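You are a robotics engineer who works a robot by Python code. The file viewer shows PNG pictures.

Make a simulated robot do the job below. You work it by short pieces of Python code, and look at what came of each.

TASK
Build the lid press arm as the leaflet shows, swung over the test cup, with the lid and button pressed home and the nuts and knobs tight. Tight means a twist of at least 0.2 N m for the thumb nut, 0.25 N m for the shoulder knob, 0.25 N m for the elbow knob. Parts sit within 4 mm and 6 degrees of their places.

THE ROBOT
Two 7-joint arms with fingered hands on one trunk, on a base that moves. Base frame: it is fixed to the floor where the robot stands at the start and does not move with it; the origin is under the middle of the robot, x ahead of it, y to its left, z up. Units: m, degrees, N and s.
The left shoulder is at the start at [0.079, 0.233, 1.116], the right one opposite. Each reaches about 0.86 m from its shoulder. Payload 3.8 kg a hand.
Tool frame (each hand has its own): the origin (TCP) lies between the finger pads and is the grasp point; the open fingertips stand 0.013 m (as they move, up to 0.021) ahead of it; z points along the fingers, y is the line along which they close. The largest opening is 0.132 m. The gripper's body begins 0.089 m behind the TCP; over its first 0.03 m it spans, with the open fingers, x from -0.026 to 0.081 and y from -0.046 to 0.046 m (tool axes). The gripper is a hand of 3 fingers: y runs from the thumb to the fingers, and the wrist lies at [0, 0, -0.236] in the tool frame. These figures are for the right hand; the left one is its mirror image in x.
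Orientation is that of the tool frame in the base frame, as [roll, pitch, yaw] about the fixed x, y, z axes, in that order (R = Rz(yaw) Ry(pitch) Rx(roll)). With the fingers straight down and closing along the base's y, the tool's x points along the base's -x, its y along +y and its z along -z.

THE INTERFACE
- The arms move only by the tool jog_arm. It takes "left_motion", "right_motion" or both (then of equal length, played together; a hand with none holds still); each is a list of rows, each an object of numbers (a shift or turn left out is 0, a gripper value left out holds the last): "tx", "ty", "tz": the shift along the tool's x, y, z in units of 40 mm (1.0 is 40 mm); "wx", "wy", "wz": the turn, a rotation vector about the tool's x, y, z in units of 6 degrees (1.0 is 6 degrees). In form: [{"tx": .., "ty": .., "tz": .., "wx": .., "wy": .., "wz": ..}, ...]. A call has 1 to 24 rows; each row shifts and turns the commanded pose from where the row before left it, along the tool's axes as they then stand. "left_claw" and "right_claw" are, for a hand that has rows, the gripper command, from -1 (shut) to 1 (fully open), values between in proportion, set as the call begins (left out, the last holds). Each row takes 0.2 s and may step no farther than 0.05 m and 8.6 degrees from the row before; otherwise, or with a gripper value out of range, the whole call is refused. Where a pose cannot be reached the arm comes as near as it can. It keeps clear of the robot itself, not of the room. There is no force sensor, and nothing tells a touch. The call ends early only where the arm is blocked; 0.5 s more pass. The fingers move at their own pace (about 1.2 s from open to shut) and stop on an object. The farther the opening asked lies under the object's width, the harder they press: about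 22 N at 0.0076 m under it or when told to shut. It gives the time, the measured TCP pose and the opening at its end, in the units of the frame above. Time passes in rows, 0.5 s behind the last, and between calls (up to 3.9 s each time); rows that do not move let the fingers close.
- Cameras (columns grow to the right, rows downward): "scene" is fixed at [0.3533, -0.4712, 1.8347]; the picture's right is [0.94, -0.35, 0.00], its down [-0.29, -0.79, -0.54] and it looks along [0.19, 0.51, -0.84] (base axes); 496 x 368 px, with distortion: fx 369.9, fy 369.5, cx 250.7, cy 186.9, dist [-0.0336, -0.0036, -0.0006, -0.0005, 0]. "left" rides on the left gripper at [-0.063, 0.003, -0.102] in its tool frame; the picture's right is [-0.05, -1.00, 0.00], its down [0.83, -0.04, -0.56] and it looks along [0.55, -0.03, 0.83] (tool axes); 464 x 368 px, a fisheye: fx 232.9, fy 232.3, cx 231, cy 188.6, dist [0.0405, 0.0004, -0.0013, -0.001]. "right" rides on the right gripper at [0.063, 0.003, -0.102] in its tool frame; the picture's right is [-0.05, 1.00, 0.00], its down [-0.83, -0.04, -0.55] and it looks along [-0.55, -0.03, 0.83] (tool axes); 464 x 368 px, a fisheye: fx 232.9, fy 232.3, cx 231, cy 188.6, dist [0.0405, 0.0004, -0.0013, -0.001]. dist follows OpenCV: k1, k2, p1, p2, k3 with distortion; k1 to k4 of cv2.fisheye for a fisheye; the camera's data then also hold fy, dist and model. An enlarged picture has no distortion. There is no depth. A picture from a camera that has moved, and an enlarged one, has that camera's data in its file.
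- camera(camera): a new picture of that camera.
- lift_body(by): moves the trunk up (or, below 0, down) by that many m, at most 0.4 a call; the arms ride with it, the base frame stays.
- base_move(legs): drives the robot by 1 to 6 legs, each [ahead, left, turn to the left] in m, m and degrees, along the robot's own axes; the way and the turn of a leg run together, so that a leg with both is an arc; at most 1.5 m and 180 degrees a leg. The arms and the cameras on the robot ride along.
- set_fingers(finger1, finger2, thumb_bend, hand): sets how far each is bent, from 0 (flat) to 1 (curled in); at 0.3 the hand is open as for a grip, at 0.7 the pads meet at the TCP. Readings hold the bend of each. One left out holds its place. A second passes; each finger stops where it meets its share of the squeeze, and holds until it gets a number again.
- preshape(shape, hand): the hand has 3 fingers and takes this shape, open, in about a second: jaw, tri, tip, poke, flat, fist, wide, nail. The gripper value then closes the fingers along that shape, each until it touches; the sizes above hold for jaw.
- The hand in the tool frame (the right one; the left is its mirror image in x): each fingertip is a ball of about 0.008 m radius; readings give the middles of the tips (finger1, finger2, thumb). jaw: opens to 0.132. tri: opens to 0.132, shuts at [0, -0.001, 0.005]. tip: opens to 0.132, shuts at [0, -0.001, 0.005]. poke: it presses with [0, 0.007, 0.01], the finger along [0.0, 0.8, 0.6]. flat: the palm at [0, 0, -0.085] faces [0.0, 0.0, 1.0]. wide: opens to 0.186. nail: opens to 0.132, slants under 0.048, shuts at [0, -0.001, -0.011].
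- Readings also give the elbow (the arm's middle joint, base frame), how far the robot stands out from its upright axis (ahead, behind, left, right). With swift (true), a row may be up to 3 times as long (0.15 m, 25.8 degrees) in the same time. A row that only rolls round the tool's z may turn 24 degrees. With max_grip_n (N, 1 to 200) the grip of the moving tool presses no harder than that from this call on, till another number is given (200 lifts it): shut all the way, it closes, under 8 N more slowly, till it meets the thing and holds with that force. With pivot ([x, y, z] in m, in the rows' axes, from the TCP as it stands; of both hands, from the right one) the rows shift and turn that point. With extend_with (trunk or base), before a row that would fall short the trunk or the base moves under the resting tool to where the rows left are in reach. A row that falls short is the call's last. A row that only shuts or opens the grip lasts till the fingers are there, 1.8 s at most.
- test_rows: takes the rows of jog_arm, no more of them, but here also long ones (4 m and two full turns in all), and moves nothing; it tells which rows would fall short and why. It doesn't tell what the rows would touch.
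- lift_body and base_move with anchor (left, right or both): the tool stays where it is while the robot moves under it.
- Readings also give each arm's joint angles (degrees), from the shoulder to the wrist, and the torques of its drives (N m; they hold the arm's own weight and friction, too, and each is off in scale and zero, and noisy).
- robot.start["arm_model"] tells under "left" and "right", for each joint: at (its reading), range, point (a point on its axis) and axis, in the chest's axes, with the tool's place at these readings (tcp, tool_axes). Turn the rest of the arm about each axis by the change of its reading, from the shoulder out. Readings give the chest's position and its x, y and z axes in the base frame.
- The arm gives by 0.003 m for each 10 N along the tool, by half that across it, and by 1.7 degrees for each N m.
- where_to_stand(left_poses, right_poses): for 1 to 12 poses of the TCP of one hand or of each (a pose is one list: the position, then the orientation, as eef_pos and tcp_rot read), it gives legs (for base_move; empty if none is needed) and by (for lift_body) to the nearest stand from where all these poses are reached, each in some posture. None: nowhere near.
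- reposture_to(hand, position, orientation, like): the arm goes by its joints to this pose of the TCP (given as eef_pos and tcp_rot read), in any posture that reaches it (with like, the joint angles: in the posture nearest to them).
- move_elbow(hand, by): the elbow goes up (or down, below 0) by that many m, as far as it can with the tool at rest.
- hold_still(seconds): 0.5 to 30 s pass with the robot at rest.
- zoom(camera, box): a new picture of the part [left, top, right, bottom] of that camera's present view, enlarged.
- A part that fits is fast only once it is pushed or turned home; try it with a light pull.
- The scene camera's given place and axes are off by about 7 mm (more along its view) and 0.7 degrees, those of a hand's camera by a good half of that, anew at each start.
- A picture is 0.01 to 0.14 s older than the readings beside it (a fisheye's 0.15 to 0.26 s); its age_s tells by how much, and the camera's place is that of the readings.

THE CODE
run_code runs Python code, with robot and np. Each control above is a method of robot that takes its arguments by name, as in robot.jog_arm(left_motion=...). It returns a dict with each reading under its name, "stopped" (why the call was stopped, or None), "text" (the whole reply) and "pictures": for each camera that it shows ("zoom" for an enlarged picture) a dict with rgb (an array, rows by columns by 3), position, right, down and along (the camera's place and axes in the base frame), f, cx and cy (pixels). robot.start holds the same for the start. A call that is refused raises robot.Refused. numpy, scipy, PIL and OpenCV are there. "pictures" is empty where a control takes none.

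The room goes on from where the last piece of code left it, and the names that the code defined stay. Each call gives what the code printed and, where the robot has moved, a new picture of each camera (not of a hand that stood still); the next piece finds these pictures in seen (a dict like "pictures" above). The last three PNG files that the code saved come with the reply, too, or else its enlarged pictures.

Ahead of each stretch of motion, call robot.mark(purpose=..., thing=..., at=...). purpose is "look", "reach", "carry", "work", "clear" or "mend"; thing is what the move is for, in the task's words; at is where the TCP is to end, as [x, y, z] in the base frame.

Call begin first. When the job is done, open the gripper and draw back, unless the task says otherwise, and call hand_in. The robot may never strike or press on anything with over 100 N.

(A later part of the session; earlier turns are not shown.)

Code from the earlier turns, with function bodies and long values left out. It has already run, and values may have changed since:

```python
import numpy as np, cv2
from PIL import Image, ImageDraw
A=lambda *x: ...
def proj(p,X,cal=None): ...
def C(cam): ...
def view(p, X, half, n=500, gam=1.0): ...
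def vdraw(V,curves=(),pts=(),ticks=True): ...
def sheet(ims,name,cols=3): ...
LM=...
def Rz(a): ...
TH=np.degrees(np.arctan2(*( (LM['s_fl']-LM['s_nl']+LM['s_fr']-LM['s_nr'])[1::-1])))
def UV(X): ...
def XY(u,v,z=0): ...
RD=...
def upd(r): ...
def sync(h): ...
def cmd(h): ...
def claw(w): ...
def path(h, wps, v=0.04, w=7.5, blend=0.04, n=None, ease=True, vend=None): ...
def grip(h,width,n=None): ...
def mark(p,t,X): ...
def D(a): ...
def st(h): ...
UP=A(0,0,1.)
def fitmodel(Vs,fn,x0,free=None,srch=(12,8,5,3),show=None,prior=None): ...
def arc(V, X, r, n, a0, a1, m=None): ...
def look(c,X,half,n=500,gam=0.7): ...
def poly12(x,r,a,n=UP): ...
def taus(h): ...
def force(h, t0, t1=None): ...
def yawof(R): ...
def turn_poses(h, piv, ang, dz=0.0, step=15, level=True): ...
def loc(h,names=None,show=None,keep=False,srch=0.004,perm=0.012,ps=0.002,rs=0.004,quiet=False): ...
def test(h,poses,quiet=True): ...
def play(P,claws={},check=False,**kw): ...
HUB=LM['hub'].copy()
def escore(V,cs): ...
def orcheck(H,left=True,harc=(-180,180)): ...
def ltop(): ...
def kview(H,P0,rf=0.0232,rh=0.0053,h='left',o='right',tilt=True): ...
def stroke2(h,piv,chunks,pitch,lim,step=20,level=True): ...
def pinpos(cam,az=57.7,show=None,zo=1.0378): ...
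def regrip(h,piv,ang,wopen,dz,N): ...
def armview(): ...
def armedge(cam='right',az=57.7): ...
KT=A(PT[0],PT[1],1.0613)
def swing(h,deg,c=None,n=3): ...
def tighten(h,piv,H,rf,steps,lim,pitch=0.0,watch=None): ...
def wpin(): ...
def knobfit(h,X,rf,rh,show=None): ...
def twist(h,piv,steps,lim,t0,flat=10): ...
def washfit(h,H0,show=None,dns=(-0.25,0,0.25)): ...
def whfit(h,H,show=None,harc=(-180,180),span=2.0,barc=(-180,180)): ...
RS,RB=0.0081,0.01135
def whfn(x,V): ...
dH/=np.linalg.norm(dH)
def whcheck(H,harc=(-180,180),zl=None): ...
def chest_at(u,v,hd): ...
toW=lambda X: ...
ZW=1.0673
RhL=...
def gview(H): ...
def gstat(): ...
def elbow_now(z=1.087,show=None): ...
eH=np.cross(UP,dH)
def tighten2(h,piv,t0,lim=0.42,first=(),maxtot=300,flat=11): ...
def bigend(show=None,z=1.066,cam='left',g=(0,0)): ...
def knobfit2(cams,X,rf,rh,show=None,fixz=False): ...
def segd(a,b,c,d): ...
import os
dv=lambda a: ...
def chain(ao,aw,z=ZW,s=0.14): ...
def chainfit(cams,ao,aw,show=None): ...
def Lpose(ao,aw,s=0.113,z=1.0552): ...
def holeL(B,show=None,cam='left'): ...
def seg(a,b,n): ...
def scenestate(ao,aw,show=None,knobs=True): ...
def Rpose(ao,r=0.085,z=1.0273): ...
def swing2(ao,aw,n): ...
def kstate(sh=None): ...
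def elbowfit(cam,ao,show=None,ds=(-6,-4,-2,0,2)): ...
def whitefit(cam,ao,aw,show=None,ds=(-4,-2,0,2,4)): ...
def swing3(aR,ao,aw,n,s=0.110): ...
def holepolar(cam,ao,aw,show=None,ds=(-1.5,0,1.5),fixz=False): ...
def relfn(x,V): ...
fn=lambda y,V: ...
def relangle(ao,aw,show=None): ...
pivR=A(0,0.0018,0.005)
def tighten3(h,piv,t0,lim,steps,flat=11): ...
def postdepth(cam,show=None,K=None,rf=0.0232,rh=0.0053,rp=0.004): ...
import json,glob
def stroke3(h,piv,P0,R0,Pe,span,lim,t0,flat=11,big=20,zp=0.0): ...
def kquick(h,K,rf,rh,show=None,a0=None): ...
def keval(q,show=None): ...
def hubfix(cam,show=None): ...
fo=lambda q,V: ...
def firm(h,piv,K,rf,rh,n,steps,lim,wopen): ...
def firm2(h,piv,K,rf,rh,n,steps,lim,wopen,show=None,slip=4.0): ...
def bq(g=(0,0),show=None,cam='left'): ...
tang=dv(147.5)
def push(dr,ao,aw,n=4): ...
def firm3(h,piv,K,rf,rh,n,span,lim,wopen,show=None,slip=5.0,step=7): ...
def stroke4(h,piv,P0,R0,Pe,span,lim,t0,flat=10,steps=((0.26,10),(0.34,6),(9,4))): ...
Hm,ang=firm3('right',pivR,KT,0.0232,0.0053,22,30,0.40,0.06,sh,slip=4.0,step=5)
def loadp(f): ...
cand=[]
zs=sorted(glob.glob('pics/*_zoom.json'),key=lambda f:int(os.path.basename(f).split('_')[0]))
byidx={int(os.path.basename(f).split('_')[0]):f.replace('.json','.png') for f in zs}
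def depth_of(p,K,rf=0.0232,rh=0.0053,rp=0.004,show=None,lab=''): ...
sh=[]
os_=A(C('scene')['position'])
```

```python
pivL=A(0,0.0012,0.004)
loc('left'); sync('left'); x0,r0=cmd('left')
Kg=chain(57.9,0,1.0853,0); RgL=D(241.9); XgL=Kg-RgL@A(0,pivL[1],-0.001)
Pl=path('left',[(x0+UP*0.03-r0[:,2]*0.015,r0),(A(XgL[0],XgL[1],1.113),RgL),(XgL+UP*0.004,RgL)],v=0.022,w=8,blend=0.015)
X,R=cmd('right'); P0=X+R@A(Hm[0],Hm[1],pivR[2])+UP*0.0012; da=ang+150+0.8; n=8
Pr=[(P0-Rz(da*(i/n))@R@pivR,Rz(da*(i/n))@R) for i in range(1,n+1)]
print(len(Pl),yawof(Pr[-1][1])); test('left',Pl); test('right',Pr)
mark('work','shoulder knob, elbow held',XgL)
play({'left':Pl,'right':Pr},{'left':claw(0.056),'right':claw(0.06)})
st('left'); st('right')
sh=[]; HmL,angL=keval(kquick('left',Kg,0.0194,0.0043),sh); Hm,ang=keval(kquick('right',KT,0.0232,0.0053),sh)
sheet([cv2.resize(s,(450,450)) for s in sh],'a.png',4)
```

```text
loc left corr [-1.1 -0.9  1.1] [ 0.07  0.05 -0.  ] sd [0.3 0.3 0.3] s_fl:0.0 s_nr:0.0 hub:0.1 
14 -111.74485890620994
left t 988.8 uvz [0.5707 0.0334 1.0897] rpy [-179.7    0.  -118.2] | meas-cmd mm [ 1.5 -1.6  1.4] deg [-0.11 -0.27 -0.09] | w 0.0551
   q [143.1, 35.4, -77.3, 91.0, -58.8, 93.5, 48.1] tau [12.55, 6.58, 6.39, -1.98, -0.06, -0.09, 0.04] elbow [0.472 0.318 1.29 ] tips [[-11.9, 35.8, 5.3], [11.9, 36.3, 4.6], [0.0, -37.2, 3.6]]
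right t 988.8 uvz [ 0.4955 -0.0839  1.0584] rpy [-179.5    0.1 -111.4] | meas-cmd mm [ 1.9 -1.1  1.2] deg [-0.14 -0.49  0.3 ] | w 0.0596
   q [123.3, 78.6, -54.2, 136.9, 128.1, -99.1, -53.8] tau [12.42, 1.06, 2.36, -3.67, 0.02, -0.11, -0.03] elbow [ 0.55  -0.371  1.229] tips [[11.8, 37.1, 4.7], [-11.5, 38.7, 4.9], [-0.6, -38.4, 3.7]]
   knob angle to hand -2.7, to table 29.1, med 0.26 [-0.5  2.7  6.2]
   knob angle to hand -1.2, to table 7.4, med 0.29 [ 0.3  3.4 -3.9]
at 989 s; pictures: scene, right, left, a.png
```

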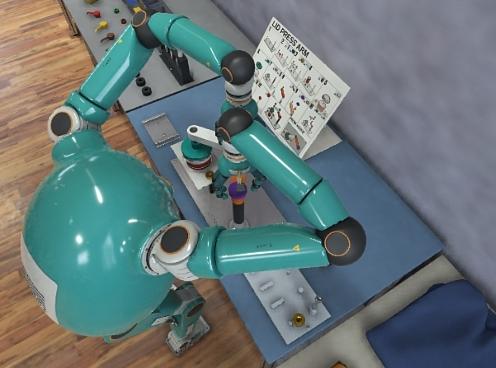

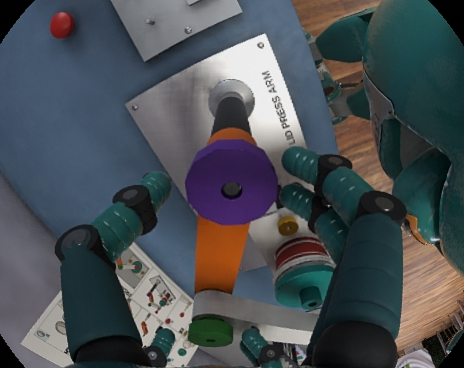

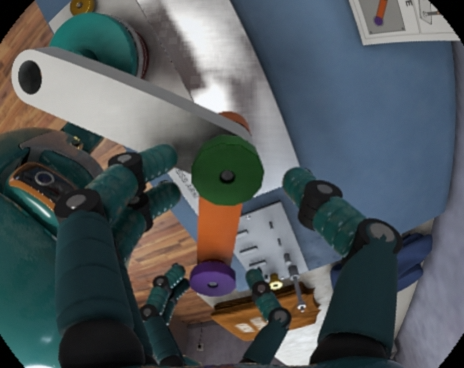

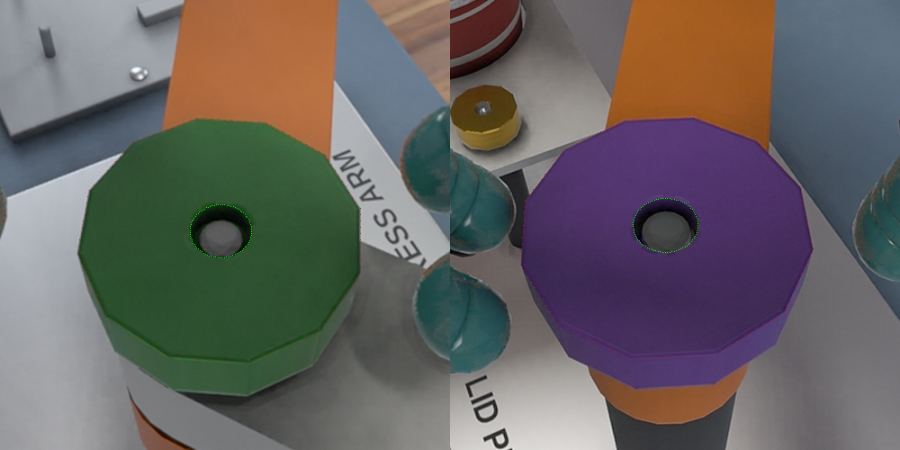

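```python
def scenehole(show=None):
    V=look('scene',A(HUB[0],HUB[1],ZW),0.03,n=600); f2=lambda y,V:[arc(V,y[:3],RB,UP,-180,180)]
    y,m=max([fitmodel([V],f2,[*(A(HUB[0],HUB[1],ZW)+eH*de+dH*dd)],free=[1,1,0],srch=(22,14,8,5,3)) for de in (-0.004,0,0.004) for dd in (-0.003,0.003)],key=lambda r:escore(V,f2(r[0],V)))
    if show is not None: show.append(vdraw(V,f2(y,V)))
    ob=y-HUB; print('   scene: hole - hub along %.2f across %.2f med %.2f'%(ob@dH*1000,ob@eH*1000,m)); return ob
sh=[]; ob_ref=scenehole(sh)
X,R=cmd('left'); PL0=X+R@A(HmL[0],HmL[1],pivL[2])+UP*(-HmL[2]-0.0005); RL0=Rz(angL+0.3)@R
X,R=cmd('right'); P0=X+R@A(Hm[0],Hm[1],pivR[2])+UP*(-Hm[2]-0.004); R0=Rz(ang+0.6)@R
play({'left':[(PL0-RL0@pivL,RL0)]*2,'right':[(P0-R0@pivR,R0)]*2},{'left':claw(0.048),'right':claw(0.055)})
HmL,angL=keval(kquick('left',Kg,0.0194,0.0043),sh); Hm,ang=keval(kquick('right',KT,0.0232,0.0053),sh)
sheet([cv2.resize(s,(450,450)) for s in sh],'a.png',4)
```

```text
scene: hole - hub along 0.77 across -0.29 med 0.51
   knob angle to hand -0.7, to table 29.2, med 0.26 [ 0.6  0.9 -2.9]
   knob angle to hand -0.2, to table 7.9, med 0.29 [-0.2  2.2 -3.7]
at 992 s; pictures: scene, right, left, a.png
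```

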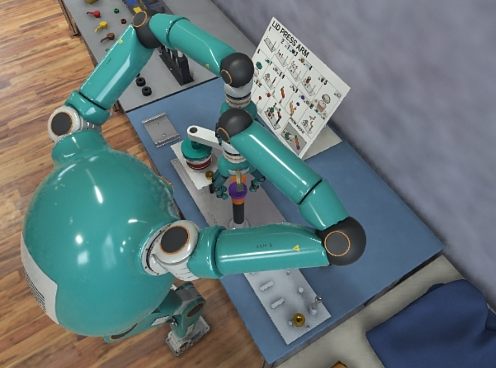

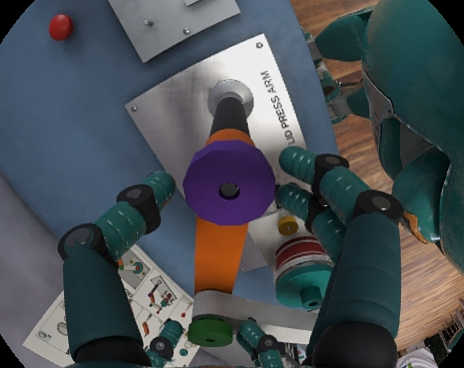

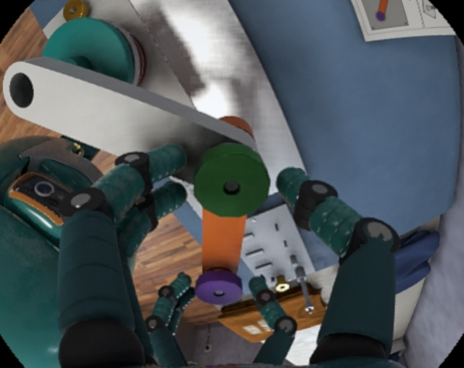

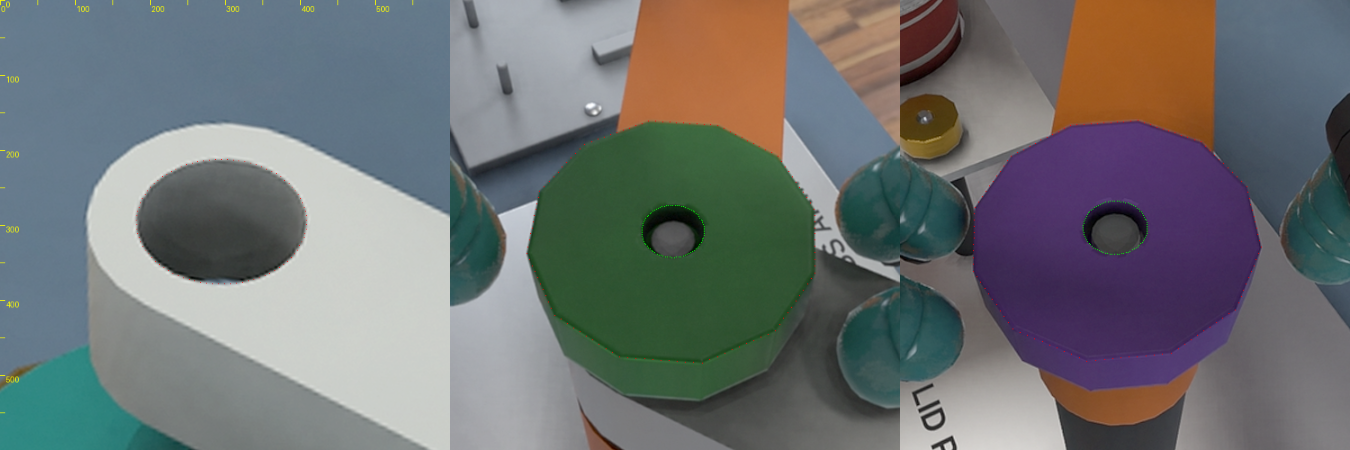

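```python
X,R=cmd('left'); play({'left':[(X+UP*0.0022,R)]}); tL=taus('left'); tR=taus('right')
play({'left':[cmd('left')],'right':[cmd('right')]},{'left':-1,'right':-1},max_grip_n=22)
print('t',RD['time_s'],RD['left_width'],RD['right_width'],force('left',tL),force('right',tR))
sh=[]; tot=0; an=0; tq=0; stall=0
for k in range(16):
    a=4.0 if k==0 else float(np.clip(min(4.0-an,(0.46-tq)/0.07),0,5))
    if a<0.8: a=0; stall+=1
    else: stall=0
    if stall>2 or tot>62: break
    play({'right':turn_poses('right',pivR,a,step=8) if a else [cmd('right')]*2}); tot+=a; t=taus('right'); F=force('right',tR); tq=t[6]
    print('t',RD['time_s'],'turned %.1f'%tot,'j7',RD['right_joint angles'][6],'twist %.2f'%tq,F[0],'w',RD['right_width'],'| L',force('left',tL),RD['left_width'],(A(RD['left_fingertips'])[:,1]*1000).round(1))
    Hm,an=keval(kquick('right',KT,0.0232,0.0053),sh)
    if np.hypot(*F[0][:2])>10 or abs(an)>6.5 or RD['left_width']<0.02: print('stop'); break
play({'left':[cmd('left')]*5,'right':[cmd('right')]*5},{'left':claw(0.05),'right':claw(0.06)})
Hm,ang=keval(kquick('right',KT,0.0232,0.0053),sh); HmL,angL=keval(kquick('left',Kg,0.0194,0.0043),sh); scenehole(sh)
sheet([cv2.resize(s,(300,300)) for s in sh],'a.png',6)
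```

```text
t 998.2 0.0316 0.04 (array([ 0.1, -0.5, -0.1]), 0.03) (array([-0. ,  0.1,  0.8]), 0.01)
t 998.9 turned 4.0 j7 -50.0 twist 0.28 [-0.6 -1.  -1.8] w 0.04 | L (array([ 0.5, -0.4, -0. ]), 0.1) 0.0316 [ 22.8  22.1 -24.8]
   knob angle to hand 3.9, to table 8.6, med 0.26 [-0.4  2.3 -4. ]
t 1000.0 turned 4.0 j7 -49.7 twist 0.40 [ 2.2 -1.5 -5.6] w 0.04 | L (array([ 0.3, -0.5, -0.5]), 0.01) 0.0316 [ 22.8  22.1 -24.8]
   knob angle to hand 3.7, to table 8.2, med 0.25 [-0.4  2.4 -3.9]
t 1000.5 turned 4.0 j7 -49.7 twist 0.33 [ 2.  -2.  -4.6] w 0.0399 | L (array([-0.4, -0.2, -0.1]), 0.11) 0.0316 [ 22.8  22.1 -24.8]
   knob angle to hand 3.7, to table 8.2, med 0.27 [-0.4  2.2 -3.7]
   knob angle to hand 4.9, to table 8.5, med 0.26 [-0.3  1.8 -2.5]
   knob angle to hand 0.7, to table 0.5, med 0.34 [-0.5  0.2 -1.8]
   scene: hole - hub along 0.17 across 3.05 med 0.53
at 1003 s; pictures: scene, right, a.png
```

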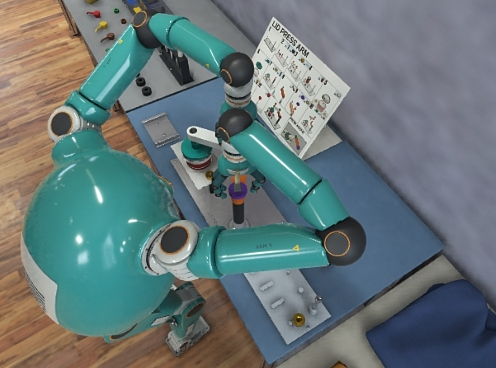

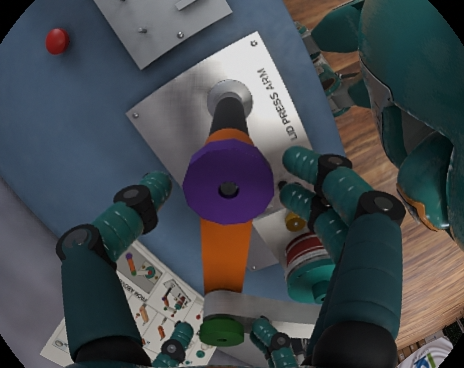

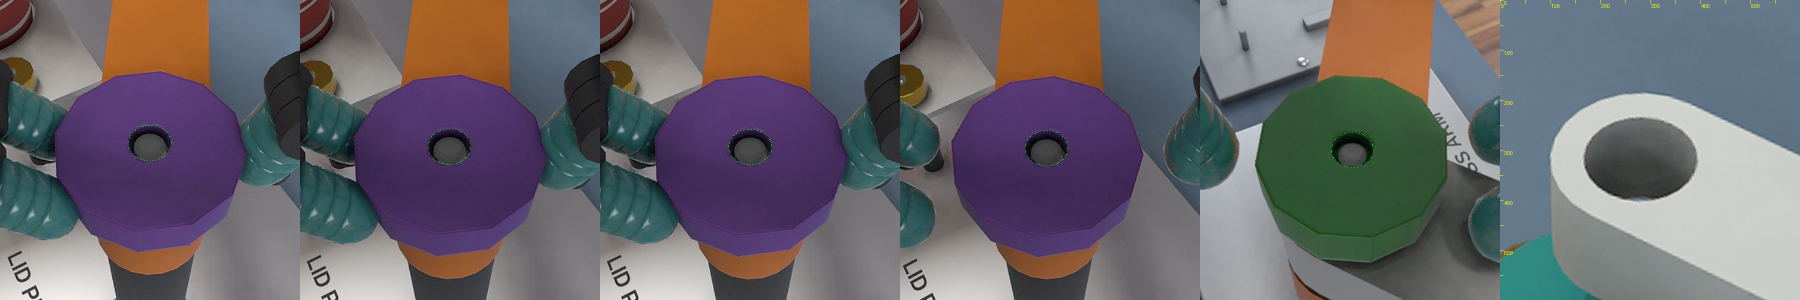

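```python
X,R=cmd('right'); P0=X+R@A(Hm[0],Hm[1],pivR[2])+UP*(-Hm[2]-0.0038); R0=Rz(ang+1.0)@R
X,R=cmd('left'); PL0=X+R@A(HmL[0],HmL[1]+0.0003,pivL[2])+UP*(-HmL[2]-0.0003); RL0=R
mark('work','elbow knob and shoulder knob',cmd('left')[0])
play({'left':[(PL0-RL0@pivL,RL0)],'right':[(P0-R0@pivR,R0)]},{'left':claw(0.045),'right':claw(0.054)}); tL=taus('left'); tR=taus('right')
play({'left':[cmd('left')],'right':[cmd('right')]},{'left':-1,'right':-1},max_grip_n=22)
print('t',RD['time_s'],RD['left_width'],RD['right_width'],force('left',tL),force('right',tR))
sh=[]
def both(aL,aR):
    play({'left':turn_poses('left',pivL,aL,step=8) if aL else [cmd('left')],'right':turn_poses('right',pivR,aR,step=8) if aR else [cmd('right')]})
    print('t',RD['time_s'],'L %+.1f twist %.2f w'%(aL,-(taus('left')[6]+0.02)),RD['left_width'],force('left',tL)[0],'| R %+.1f twist %.2f w'%(aR,taus('right')[6]),RD['right_width'],force('right',tR)[0])
totL=0; an=0
for aL,aR in ((4,4),(3,0),(3,0)):
    both(aL,aR); totL+=aL; ob=scenehole(sh)
    if RD['left_width']<0.029 or ob@eH<0.0005: break
Hm,an=keval(kquick('right',KT,0.0232,0.0053),sh); HmL,anL=keval(kquick('left',Kg,0.0194,0.0043),sh)
totR=4
if RD['left_width']<0.029:
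    stall=0
    for k in range(14):
        a=float(np.clip(min(4.0-an,(0.46-taus('right')[6])/0.07),0,6))
        if a<0.8: a=0; stall+=1
        else: stall=0
        if stall>1 or totR>58: break
        both(0,a); totR+=a; Hm,an=keval(kquick('right',KT,0.0232,0.0053),sh)
        if abs(an)>6.5 or RD['left_width']<0.02 or RD['right_width']<0.03: print('stop'); break
play({'left':[cmd('left')]*5,'right':[cmd('right')]*5},{'left':claw(0.05),'right':claw(0.06)})
Hm,ang=keval(kquick('right',KT,0.0232,0.0053),sh); HmL,angL=keval(kquick('left',Kg,0.0194,0.0043),sh); ob=scenehole(sh); print(totL,totR)
sheet([cv2.resize(s,(300,300)) for s in sh],'a.png',6)
```

```text
t 1005.4 0.0312 0.0402 (array([-0.2, -0.2, -1.7]), 0.08) (array([-1. ,  0.1, -0. ]), -0.07)
t 1005.9 L +4.0 twist 0.43 w 0.0311 [ 1.7 -1.7 -2.7] | R +4.0 twist 0.31 w 0.0402 [-2.4 -2.7 -0.7]
   scene: hole - hub along 0.01 across 3.07 med 0.50
t 1006.4 L +3.0 twist 0.69 w 0.031 [ 0.4 -2.2 -2.8] | R +0.0 twist 0.28 w 0.0402 [-2.2 -2.9  0.5]
   scene: hole - hub along -0.10 across 2.73 med 0.72
t 1006.9 L +3.0 twist 0.67 w 0.0304 [-0.4 -2.6 -3. ] | R +0.0 twist 0.28 w 0.0402 [-2.2 -3.1  0.1]
   scene: hole - hub along -0.16 across 2.52 med 0.51
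   knob angle to hand 1.8, to table 8.3, med 0.25 [-0.5  2.  -4.8]
   knob angle to hand 8.7, to table 29.2, med 0.36 [-0.6  1.4  0.4]
   knob angle to hand 2.6, to table 8.5, med 0.26 [ 0.6  2.1 -5.2]
   knob angle to hand 10.9, to table 0.4, med 0.27 [-0.3  1.4  0.9]
   scene: hole - hub along 0.15 across 3.00 med 0.50
10 4
at 1009 s; pictures: scene, left, a.png
```

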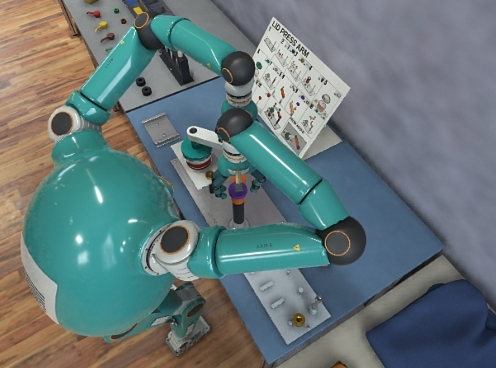

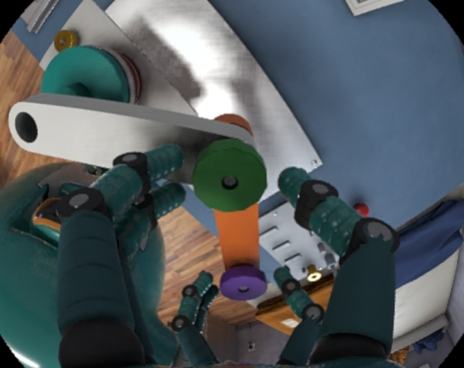

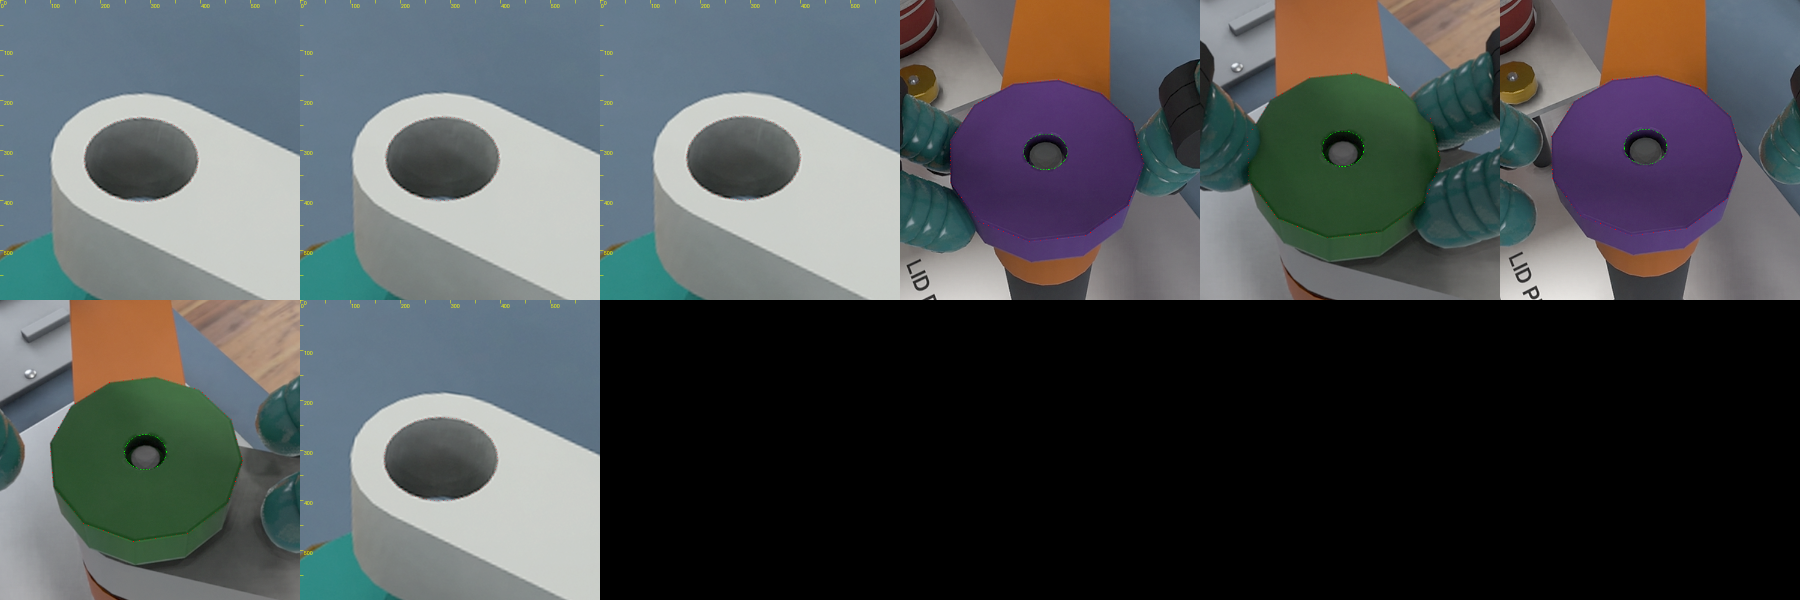

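```python
mark('work','shoulder knob',cmd('right')[0])
upd(robot.preshape(shape='jaw',hand='right')); print(RD['right_width'],RD['right_fingertips'])
X,R=cmd('right'); P0=X+R@A(Hm[0],Hm[1],pivR[2])+UP*(-Hm[2]-0.0042); R0=Rz(ang+1.0)@R
play({'right':[(P0-R0@pivR,R0)]*3},{'right':claw(0.055)}); print(RD['right_width'],RD['right_fingertips'])
sh=[]; Hm,ang=keval(kquick('right',KT,0.0232,0.0053),sh); sheet(sh,'a.png',3)
```

```text
0.1309 [[0.0125, 0.0708, 0.0063], [-0.0116, 0.0728, 0.0061], [-0.0003, -0.0738, 0.0047]]
0.08 [[0.012, 0.0426, 0.0052], [-0.0114, 0.0427, 0.0048], [0.0007, -0.0515, 0.0042]]
   knob angle to hand -0.9, to table 8.5, med 0.26 [-0.6  1.3 -3.6]
at 1011 s; pictures: scene, right, a.png
```

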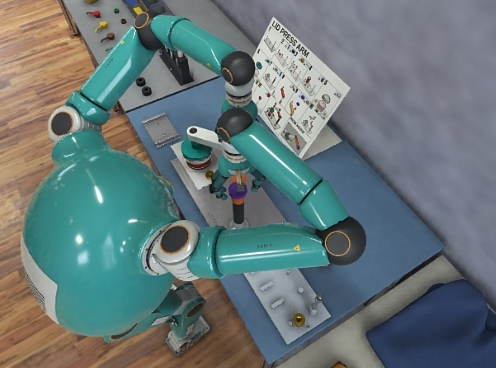

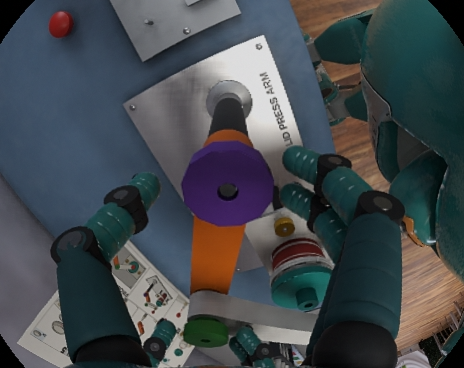

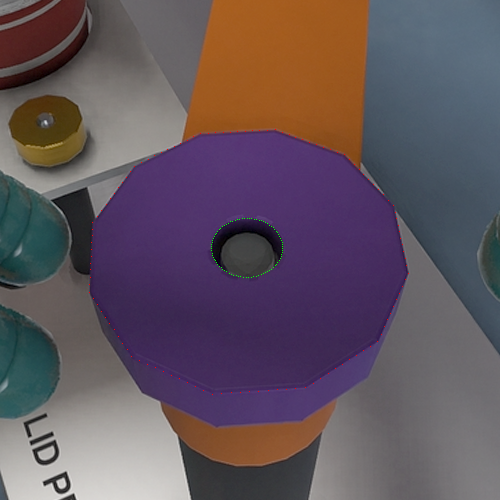

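```python
X,R=cmd('right'); play({'right':[(X+R@A(-0.0005,-0.0005,0),R)]*2}); tR=taus('right'); tL=taus('left')
grip('right',0.0,24); print('t',RD['time_s'],RD['right_width'],RD['right_fingertips'],force('right',tR))
sh=[]; Hm,an=keval(kquick('right',KT,0.0232,0.0053),sh); tot=0; stall=0
for k in range(14):
    a=4.0 if k==0 else float(np.clip(4.8-an,0,4))
    if a<0.8 or tot>55: break
    play({'right':turn_poses('right',pivR,a,step=8)}); tot+=a; t=taus('right'); F=force('right',tR); tq=t[6]
    print('t',RD['time_s'],'turned %.1f'%tot,'j7',RD['right_joint angles'][6],'twist %.2f'%tq,F[0],'w',RD['right_width'])
    Hm,an=keval(kquick('right',KT,0.0232,0.0053),sh)
    if np.hypot(*F[0][:2])>10 or abs(an)>6.5 or tq>0.68: break
play({'right':[cmd('right')]*5},{'right':claw(0.06)})
Hm,ang=keval(kquick('right',KT,0.0232,0.0053),sh); ob=scenehole(sh)
sheet([cv2.resize(s,(300,300)) for s in sh],'a.png',6)
```

```text
t 1013.1 0.0392 [[0.0121, 0.0277, 0.0056], [-0.0117, 0.0271, 0.0043], [-0.0002, -0.0277, 0.0039]] (array([ 0.4, -0.3, -1. ]), -0.03)
   knob angle to hand -0.7, to table 8.6, med 0.27 [ 0.4  1.9 -3.9]
t 1014.0 turned 4.0 j7 -51.1 twist 0.27 [-0.2 -1.  -2.7] w 0.0392
   knob angle to hand 2.2, to table 8.4, med 0.25 [ 0.2  1.9 -3.9]
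t 1014.5 turned 6.6 j7 -48.7 twist 0.47 [ 0.1 -2.9 -2.6] w 0.0392
   knob angle to hand 2.6, to table 6.3, med 0.26 [ 0.2  1.9 -4. ]
t 1015.1 turned 8.8 j7 -47.4 twist 0.56 [-0.8 -3.6 -3.6] w 0.0392
   knob angle to hand 6.2, to table 7.9, med 0.23 [-0.7  2.1 -3.7]
   knob angle to hand 7.8, to table 8.5, med 0.25 [ 0.2  1.8 -3. ]
   scene: hole - hub along 0.11 across 2.96 med 0.50
at 1018 s; pictures: scene, right, a.png
```

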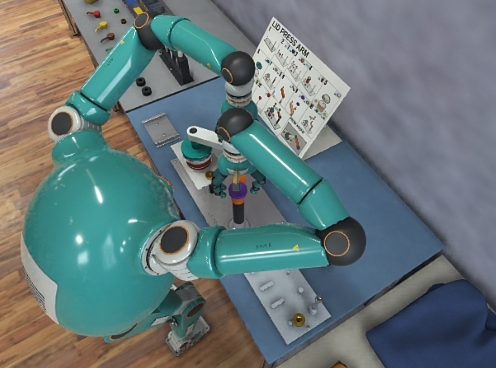

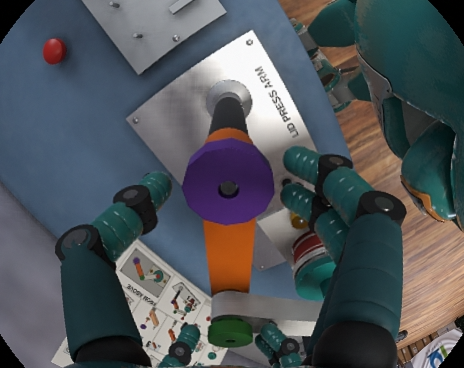

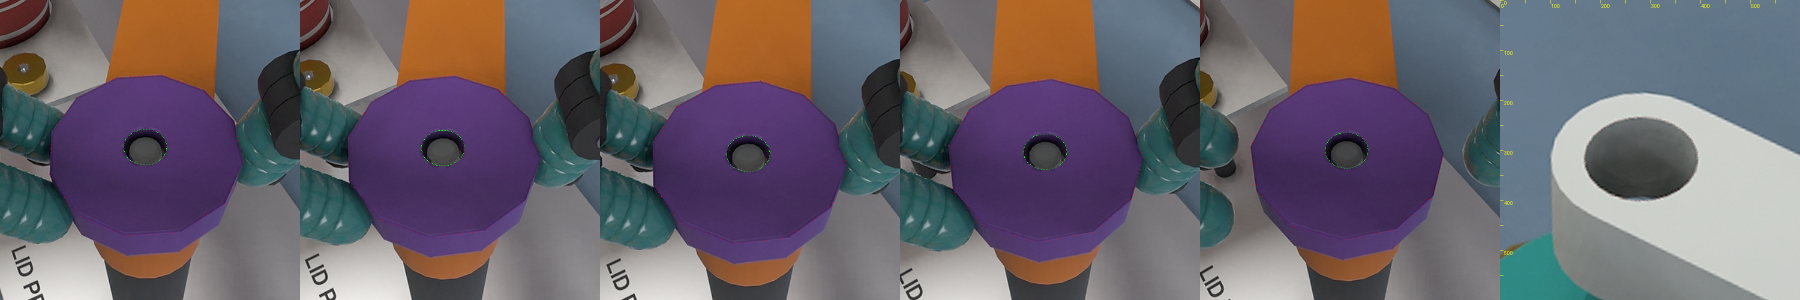

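```python
sync('left'); sync('right'); x0,r0=cmd('left'); XL,RL=Lpose(57.75,127.85,0.108)
Pl=path('left',[(A(x0[0],x0[1],1.112),r0),(XL+UP*0.042-RL[:,2]*0.005,RL),(XL,RL)],v=0.024,w=8,blend=0.015)
Kg=chain(57.75,0,1.0853,0); Rk=D(240.6); Xk=Kg-Rk@A(0,0.001,-0.001); x1,r1=cmd('right')
Pr=path('right',[(A(x1[0],x1[1],1.112),None),(A(Xk[0],Xk[1],1.112),Rk),(Xk+UP*0.002,Rk)],v=0.028,w=8,blend=0.02)
print(len(Pl),len(Pr)); test('left',Pl); test('right',Pr)
Pr=[cmd('right')]*max(0,len(Pl)+2-len(Pr))+Pr
mark('mend','white forearm swung over the test cup',XL)
play({'left':Pl,'right':Pr},{'left':claw(0.056),'right':claw(0.06)})
st('left'); st('right')
sh=[]; Hm,ang=keval(kquick('right',Kg,0.0194,0.0043),sh); ob=bq((0,0.003),sh); xx=holeL(chain(57.75,127.85),sh)
sheet([cv2.resize(s,(450,450)) for s in sh],'a.png',4)
```

```text
16 10
right hand would fall short: row 6, 7, 8, 9 (row 6: the arm would meet the other arm; short by 0.018 m and 0.0 degrees; no clear posture reaches the last pose from here; it does with the base 0.1 m ahead and 0.0 to the left; it does with the tool turned by [-13.0, 27.0, 0.0] degrees about the base axes; with extend_with the robot looks for a place from which the rows are in reach)
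right fingertips
left t 1021.8 uvz [0.5003 0.1232 1.059 ] rpy [-180.   -25.4  -52.3] | meas-cmd mm [-0.3  1.2 -0.7] deg [-0.31 -0.26 -0.18] | w 0.055
   q [144.8, 73.4, -82.8, 136.6, -66.2, 61.0, 121.2] tau [7.92, 0.01, 5.18, -2.77, -0.16, -0.29, -0.03] elbow [0.359 0.492 1.286] tips [[-12.1, 36.1, 4.7], [12.2, 36.0, 6.7], [0.1, -37.3, 3.6]]
right t 1021.8 uvz [0.5705 0.0352 1.0869] rpy [-179.7    0.4 -119.6] | meas-cmd mm [1.2 0.3 0.6] deg [ 0.16 -0.47 -0.2 ] | w 0.0595
   q [132.1, 57.5, -66.8, 110.1, 119.3, -100.6, -51.3] tau [17.22, 2.18, 3.38, -2.79, 0.01, 0.0, 0.01] elbow [ 0.592 -0.257  1.254] tips [[11.9, 38.2, 5.6], [-12.9, 37.6, 4.3], [0.1, -39.1, 3.5]]
   knob angle to hand 0.2, to table 0.6, med 0.41 [-0.4  2.3  1. ]
   hole - hub: along 0.02 across 3.07 | uv [-2.5 -1.8] rel 70.13 orange 57.72 white 127.85 dz 1.2 med 0.27
   hole seen at [0.4834 0.1452 1.0683] minus expected [ 0.8 -0.7  1. ] med 0.25 in tool [-21.   -0.1 -20.3]
at 1022 s; pictures: scene, right, left, a.png
```

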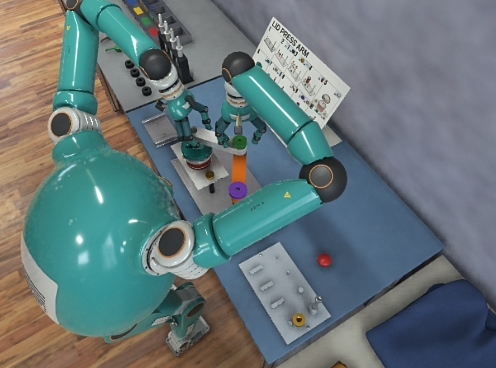

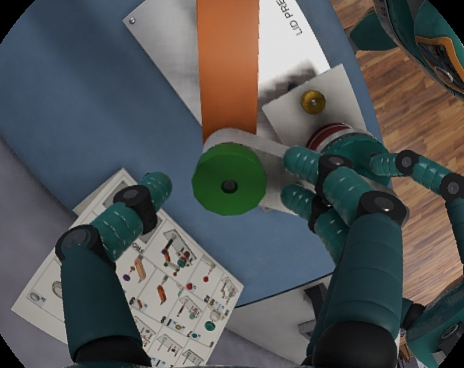

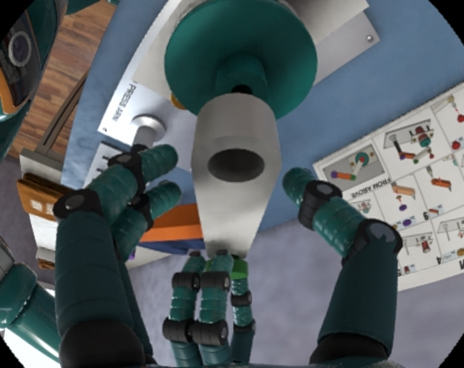

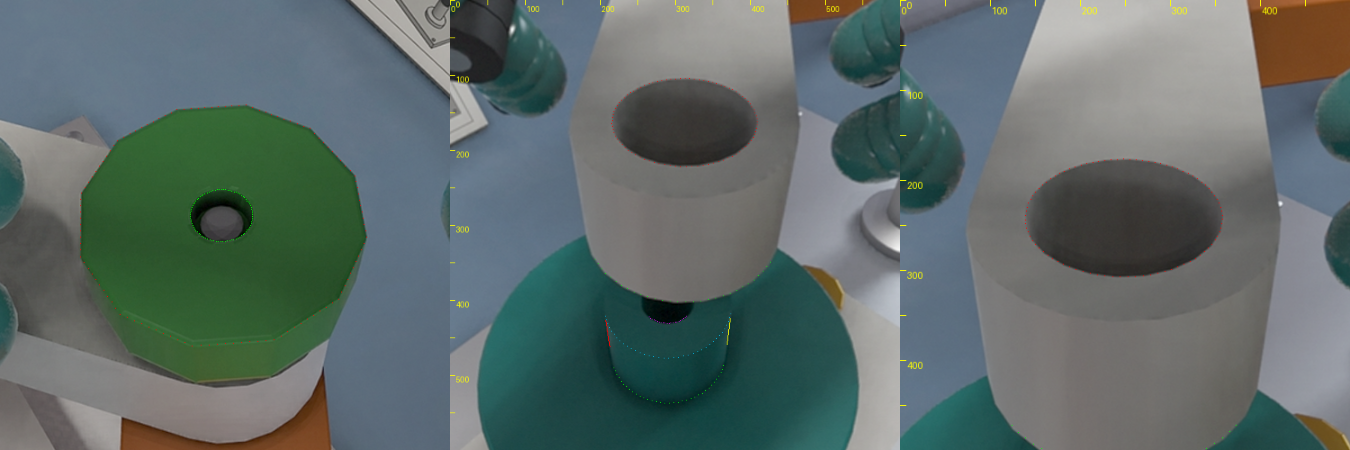

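```python
X,R=cmd('right'); XG0=X+R@A(Hm[0],Hm[1]-0.001,0.0018); RG0=R; stp=[0.0,57.75,127.85]
def push(dr,ao,aw,n=4,s=0.108):
    d0,a0,w0=stp; ts=np.linspace(0,1,n+1)[1:]
    play({'right':[(XG0+tang*(d0+(dr-d0)*t),RG0) for t in ts],'left':[Lpose(a0+(ao-a0)*t,w0+(aw-w0)*t,s) for t in ts]}); stp[:]=[dr,ao,aw]
    print('t',RD['time_s'],'R',force('right',tR),(A(RD['right_fingertips'])[:,1]*1000).round(1),'L',force('left',tL),(A(RD['left_fingertips'])[:,1]*1000).round(1))
play({'right':[(XG0,RG0)]*3,'left':[cmd('left')]*3},{'right':claw(0.039),'left':claw(0.039)},max_grip_n=40); tR=taus('right'); tL=taus('left')
push(0.0035,57.75,125.7,3)
sh=[]; ob=bq((0,0.002),sh); Hm,ang=keval(kquick('right',Kg,0.0194,0.0043),sh); sheet([cv2.resize(s,(450,450)) for s in sh],'a.png',4)
```

```text
t 1024.0 R (array([-0.6, -0.5,  1. ]), 0.02) [ 27.9  28.5 -30. ] L (array([ 0.1, -0.6, -1.7]), -0.1) [ 28.3  27.3 -27.9]
   hole - hub: along 0.04 across 2.91 | uv [-2.4 -1.7] rel 70.06 orange 57.72 white 127.78 dz 1.3 med 0.49
   knob angle to hand -1.3, to table 29.1, med 0.43 [ 0.4 -2.5 -1.1]
at 1029 s; pictures: scene, right, left, a.png
```

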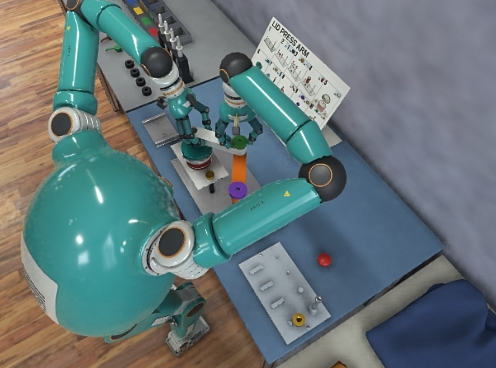

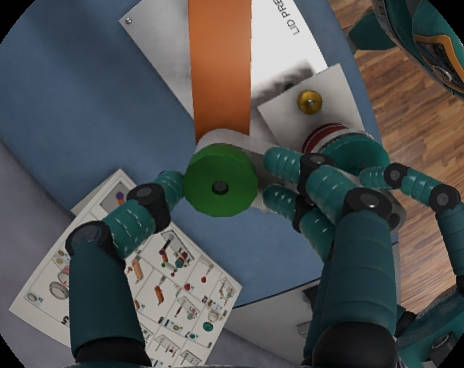

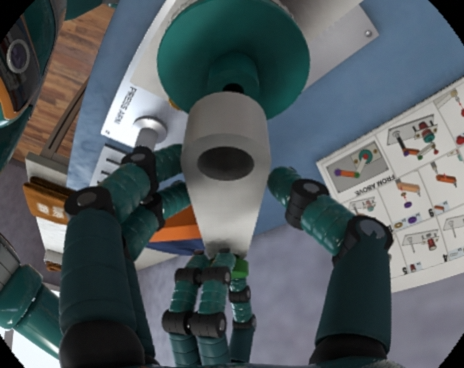

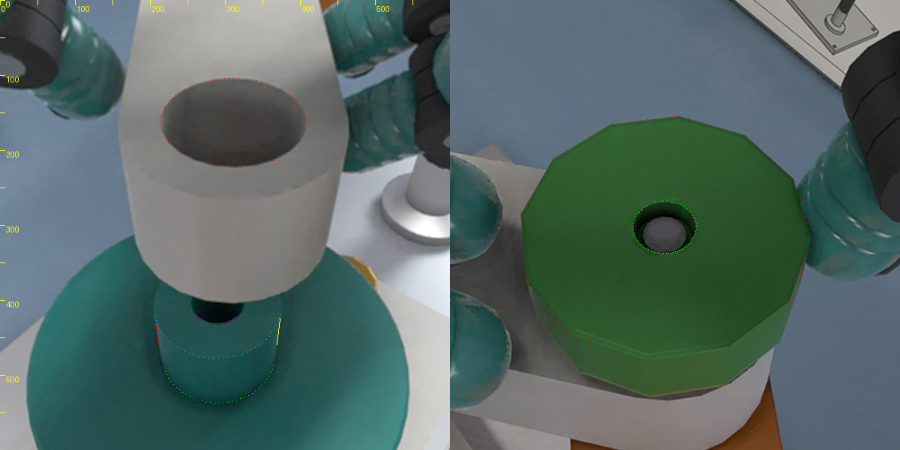

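```python
push(0.0048,57.75,124.6,2)
sh=[]; ob=bq((0,0.001),sh); sheet([cv2.resize(s,(450,450)) for s in sh],'a.png',4)
```

```text
t 1033.8 R (array([ 0.7, -0.6,  1.1]), 0.01) [ 27.9  28.5 -31. ] L (array([-0.6, -1. , -1.6]), 0.02) [ 29.4  27.3 -27.9]
   hole - hub: along -0.01 across 0.72 | uv [-0.6 -0.4] rel 69.21 orange 57.69 white 126.90 dz 0.7 med 0.49
at 1034 s; pictures: scene, a.png
```

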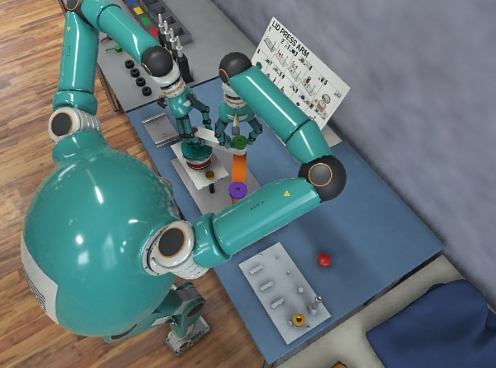

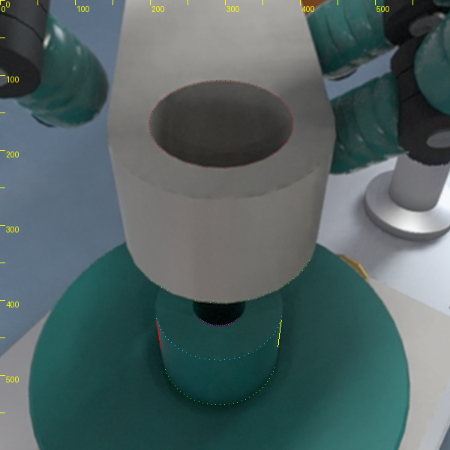

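```python
push(0.005,57.75,124.3,1)
play({'right':[(XG0+tang*0.002,RG0)]*3,'left':[Lpose(57.75,126.0,0.108)]*3},{'right':claw(0.058),'left':claw(0.056)})
sh=[]; ob=bq((0,0.0),sh); Hm,ang=keval(kquick('right',Kg,0.0194,0.0043),sh); Kp,ap=knobfit2(['scene'],KT,0.0232,0.0053,sh,fixz=True); Kg2,ag=knobfit2(['scene'],Kg,0.0194,0.0043,sh,fixz=True); sheet([cv2.resize(s,(450,450)) for s in sh],'a.png',4)
```

```text
t 1039.3 R (array([ 0.5, -0.4,  1.5]), 0.04) [ 27.9  28.5 -30.7] L (array([ 0.5, -1.9, -2.9]), 0.02) [ 29.4  27.3 -27.9]
   hole - hub: along 0.23 across 0.33 | uv [-0.4 -0. ] rel 68.91 orange 57.79 white 126.70 dz 1.3 med 0.31
   knob angle to hand -0.8, to table 29.7, med 0.37 [-0.4 -1.4 -0.5]
   knob top [ 0.4938 -0.0829  1.0613] angle to table 10.6 med 0.26
   knob top [0.5685 0.0357 1.0853] angle to table 29.1 med 0.55
at 1040 s; pictures: scene, right, left, a.png
```

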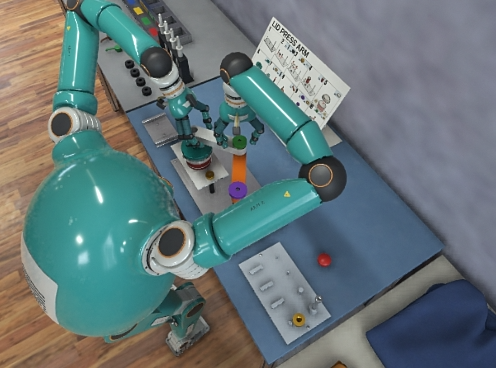

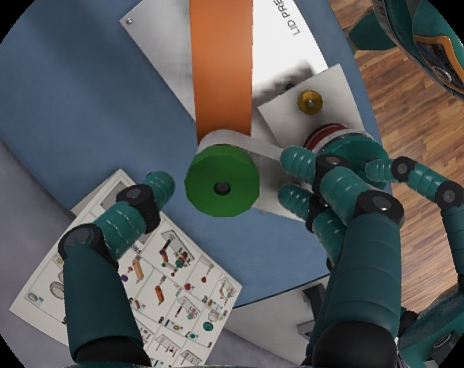

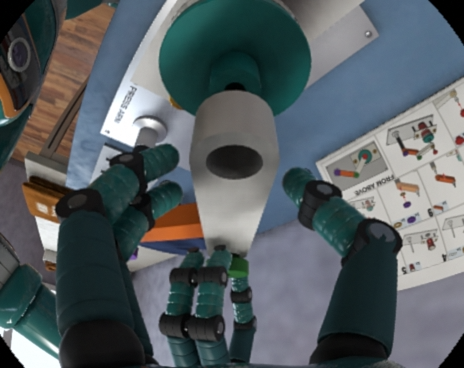

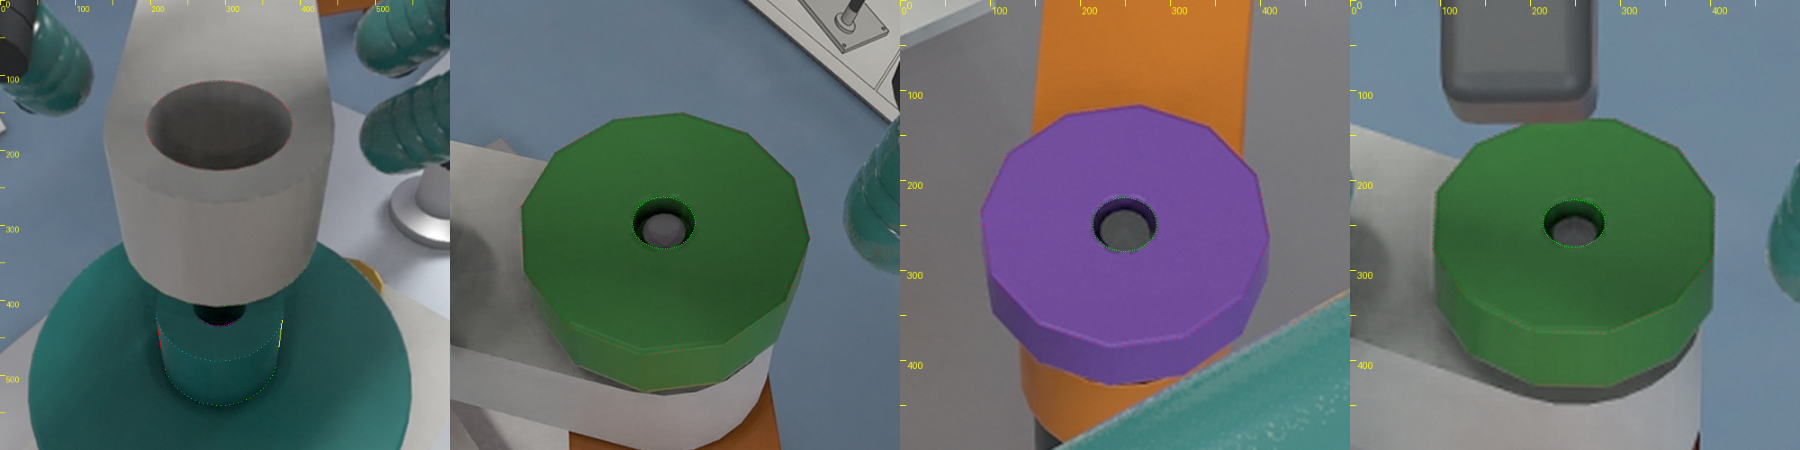

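```python
sync('left'); sync('right')
BH=A(HUB[0],HUB[1],ZW)+ob
azo=42.0; Ro=Rz(azo-126.75)@RhL; Xo=A(*(BH+dv(azo)*0.115)[:2],1.075)
x0,r0=cmd('left'); x1,r1=cmd('right')
Pl=path('left',[(x0+UP*0.03-r0[:,2]*0.012,r0),(A(*(BH+dv(95)*0.07)[:2],1.11),Rz(-40)@r0),(Xo,Ro)],v=0.025,w=7.5,blend=0.03)
Bu=LM['bush']; Rb=D(195); Xb=Bu-Rb@A(0,0.0015,0)
Pr=path('right',[(A(x1[0],x1[1],1.122),None),(XY(0.52,-0.2,1.115),D(220)),(A(Xb[0],Xb[1],1.02),Rb),(Xb+UP*0.028,Rb)],v=0.042,w=8,blend=0.04)
print(len(Pl),len(Pr),UV(Xo)); test('left',Pl); test('right',Pr)
```

```text
15 17 [0.5702 0.2246 1.075 ]
right hand would fall short: row 14, 15, 16 (row 14: joint 2, 6 at its end (1 is at the shoulder); short by 0.01 m and 0.0 degrees; another posture of the arm reaches the last pose; with extend_with the robot looks for a place from which the rows are in reach)
right fingertips at the last pose, as now bent (base frame): [[0.527, -0.277, 0.904], [0.549, -0.267, 0.903], [0.57, -0.338, 0.905]]
at 1040 s; pictures: scene
```

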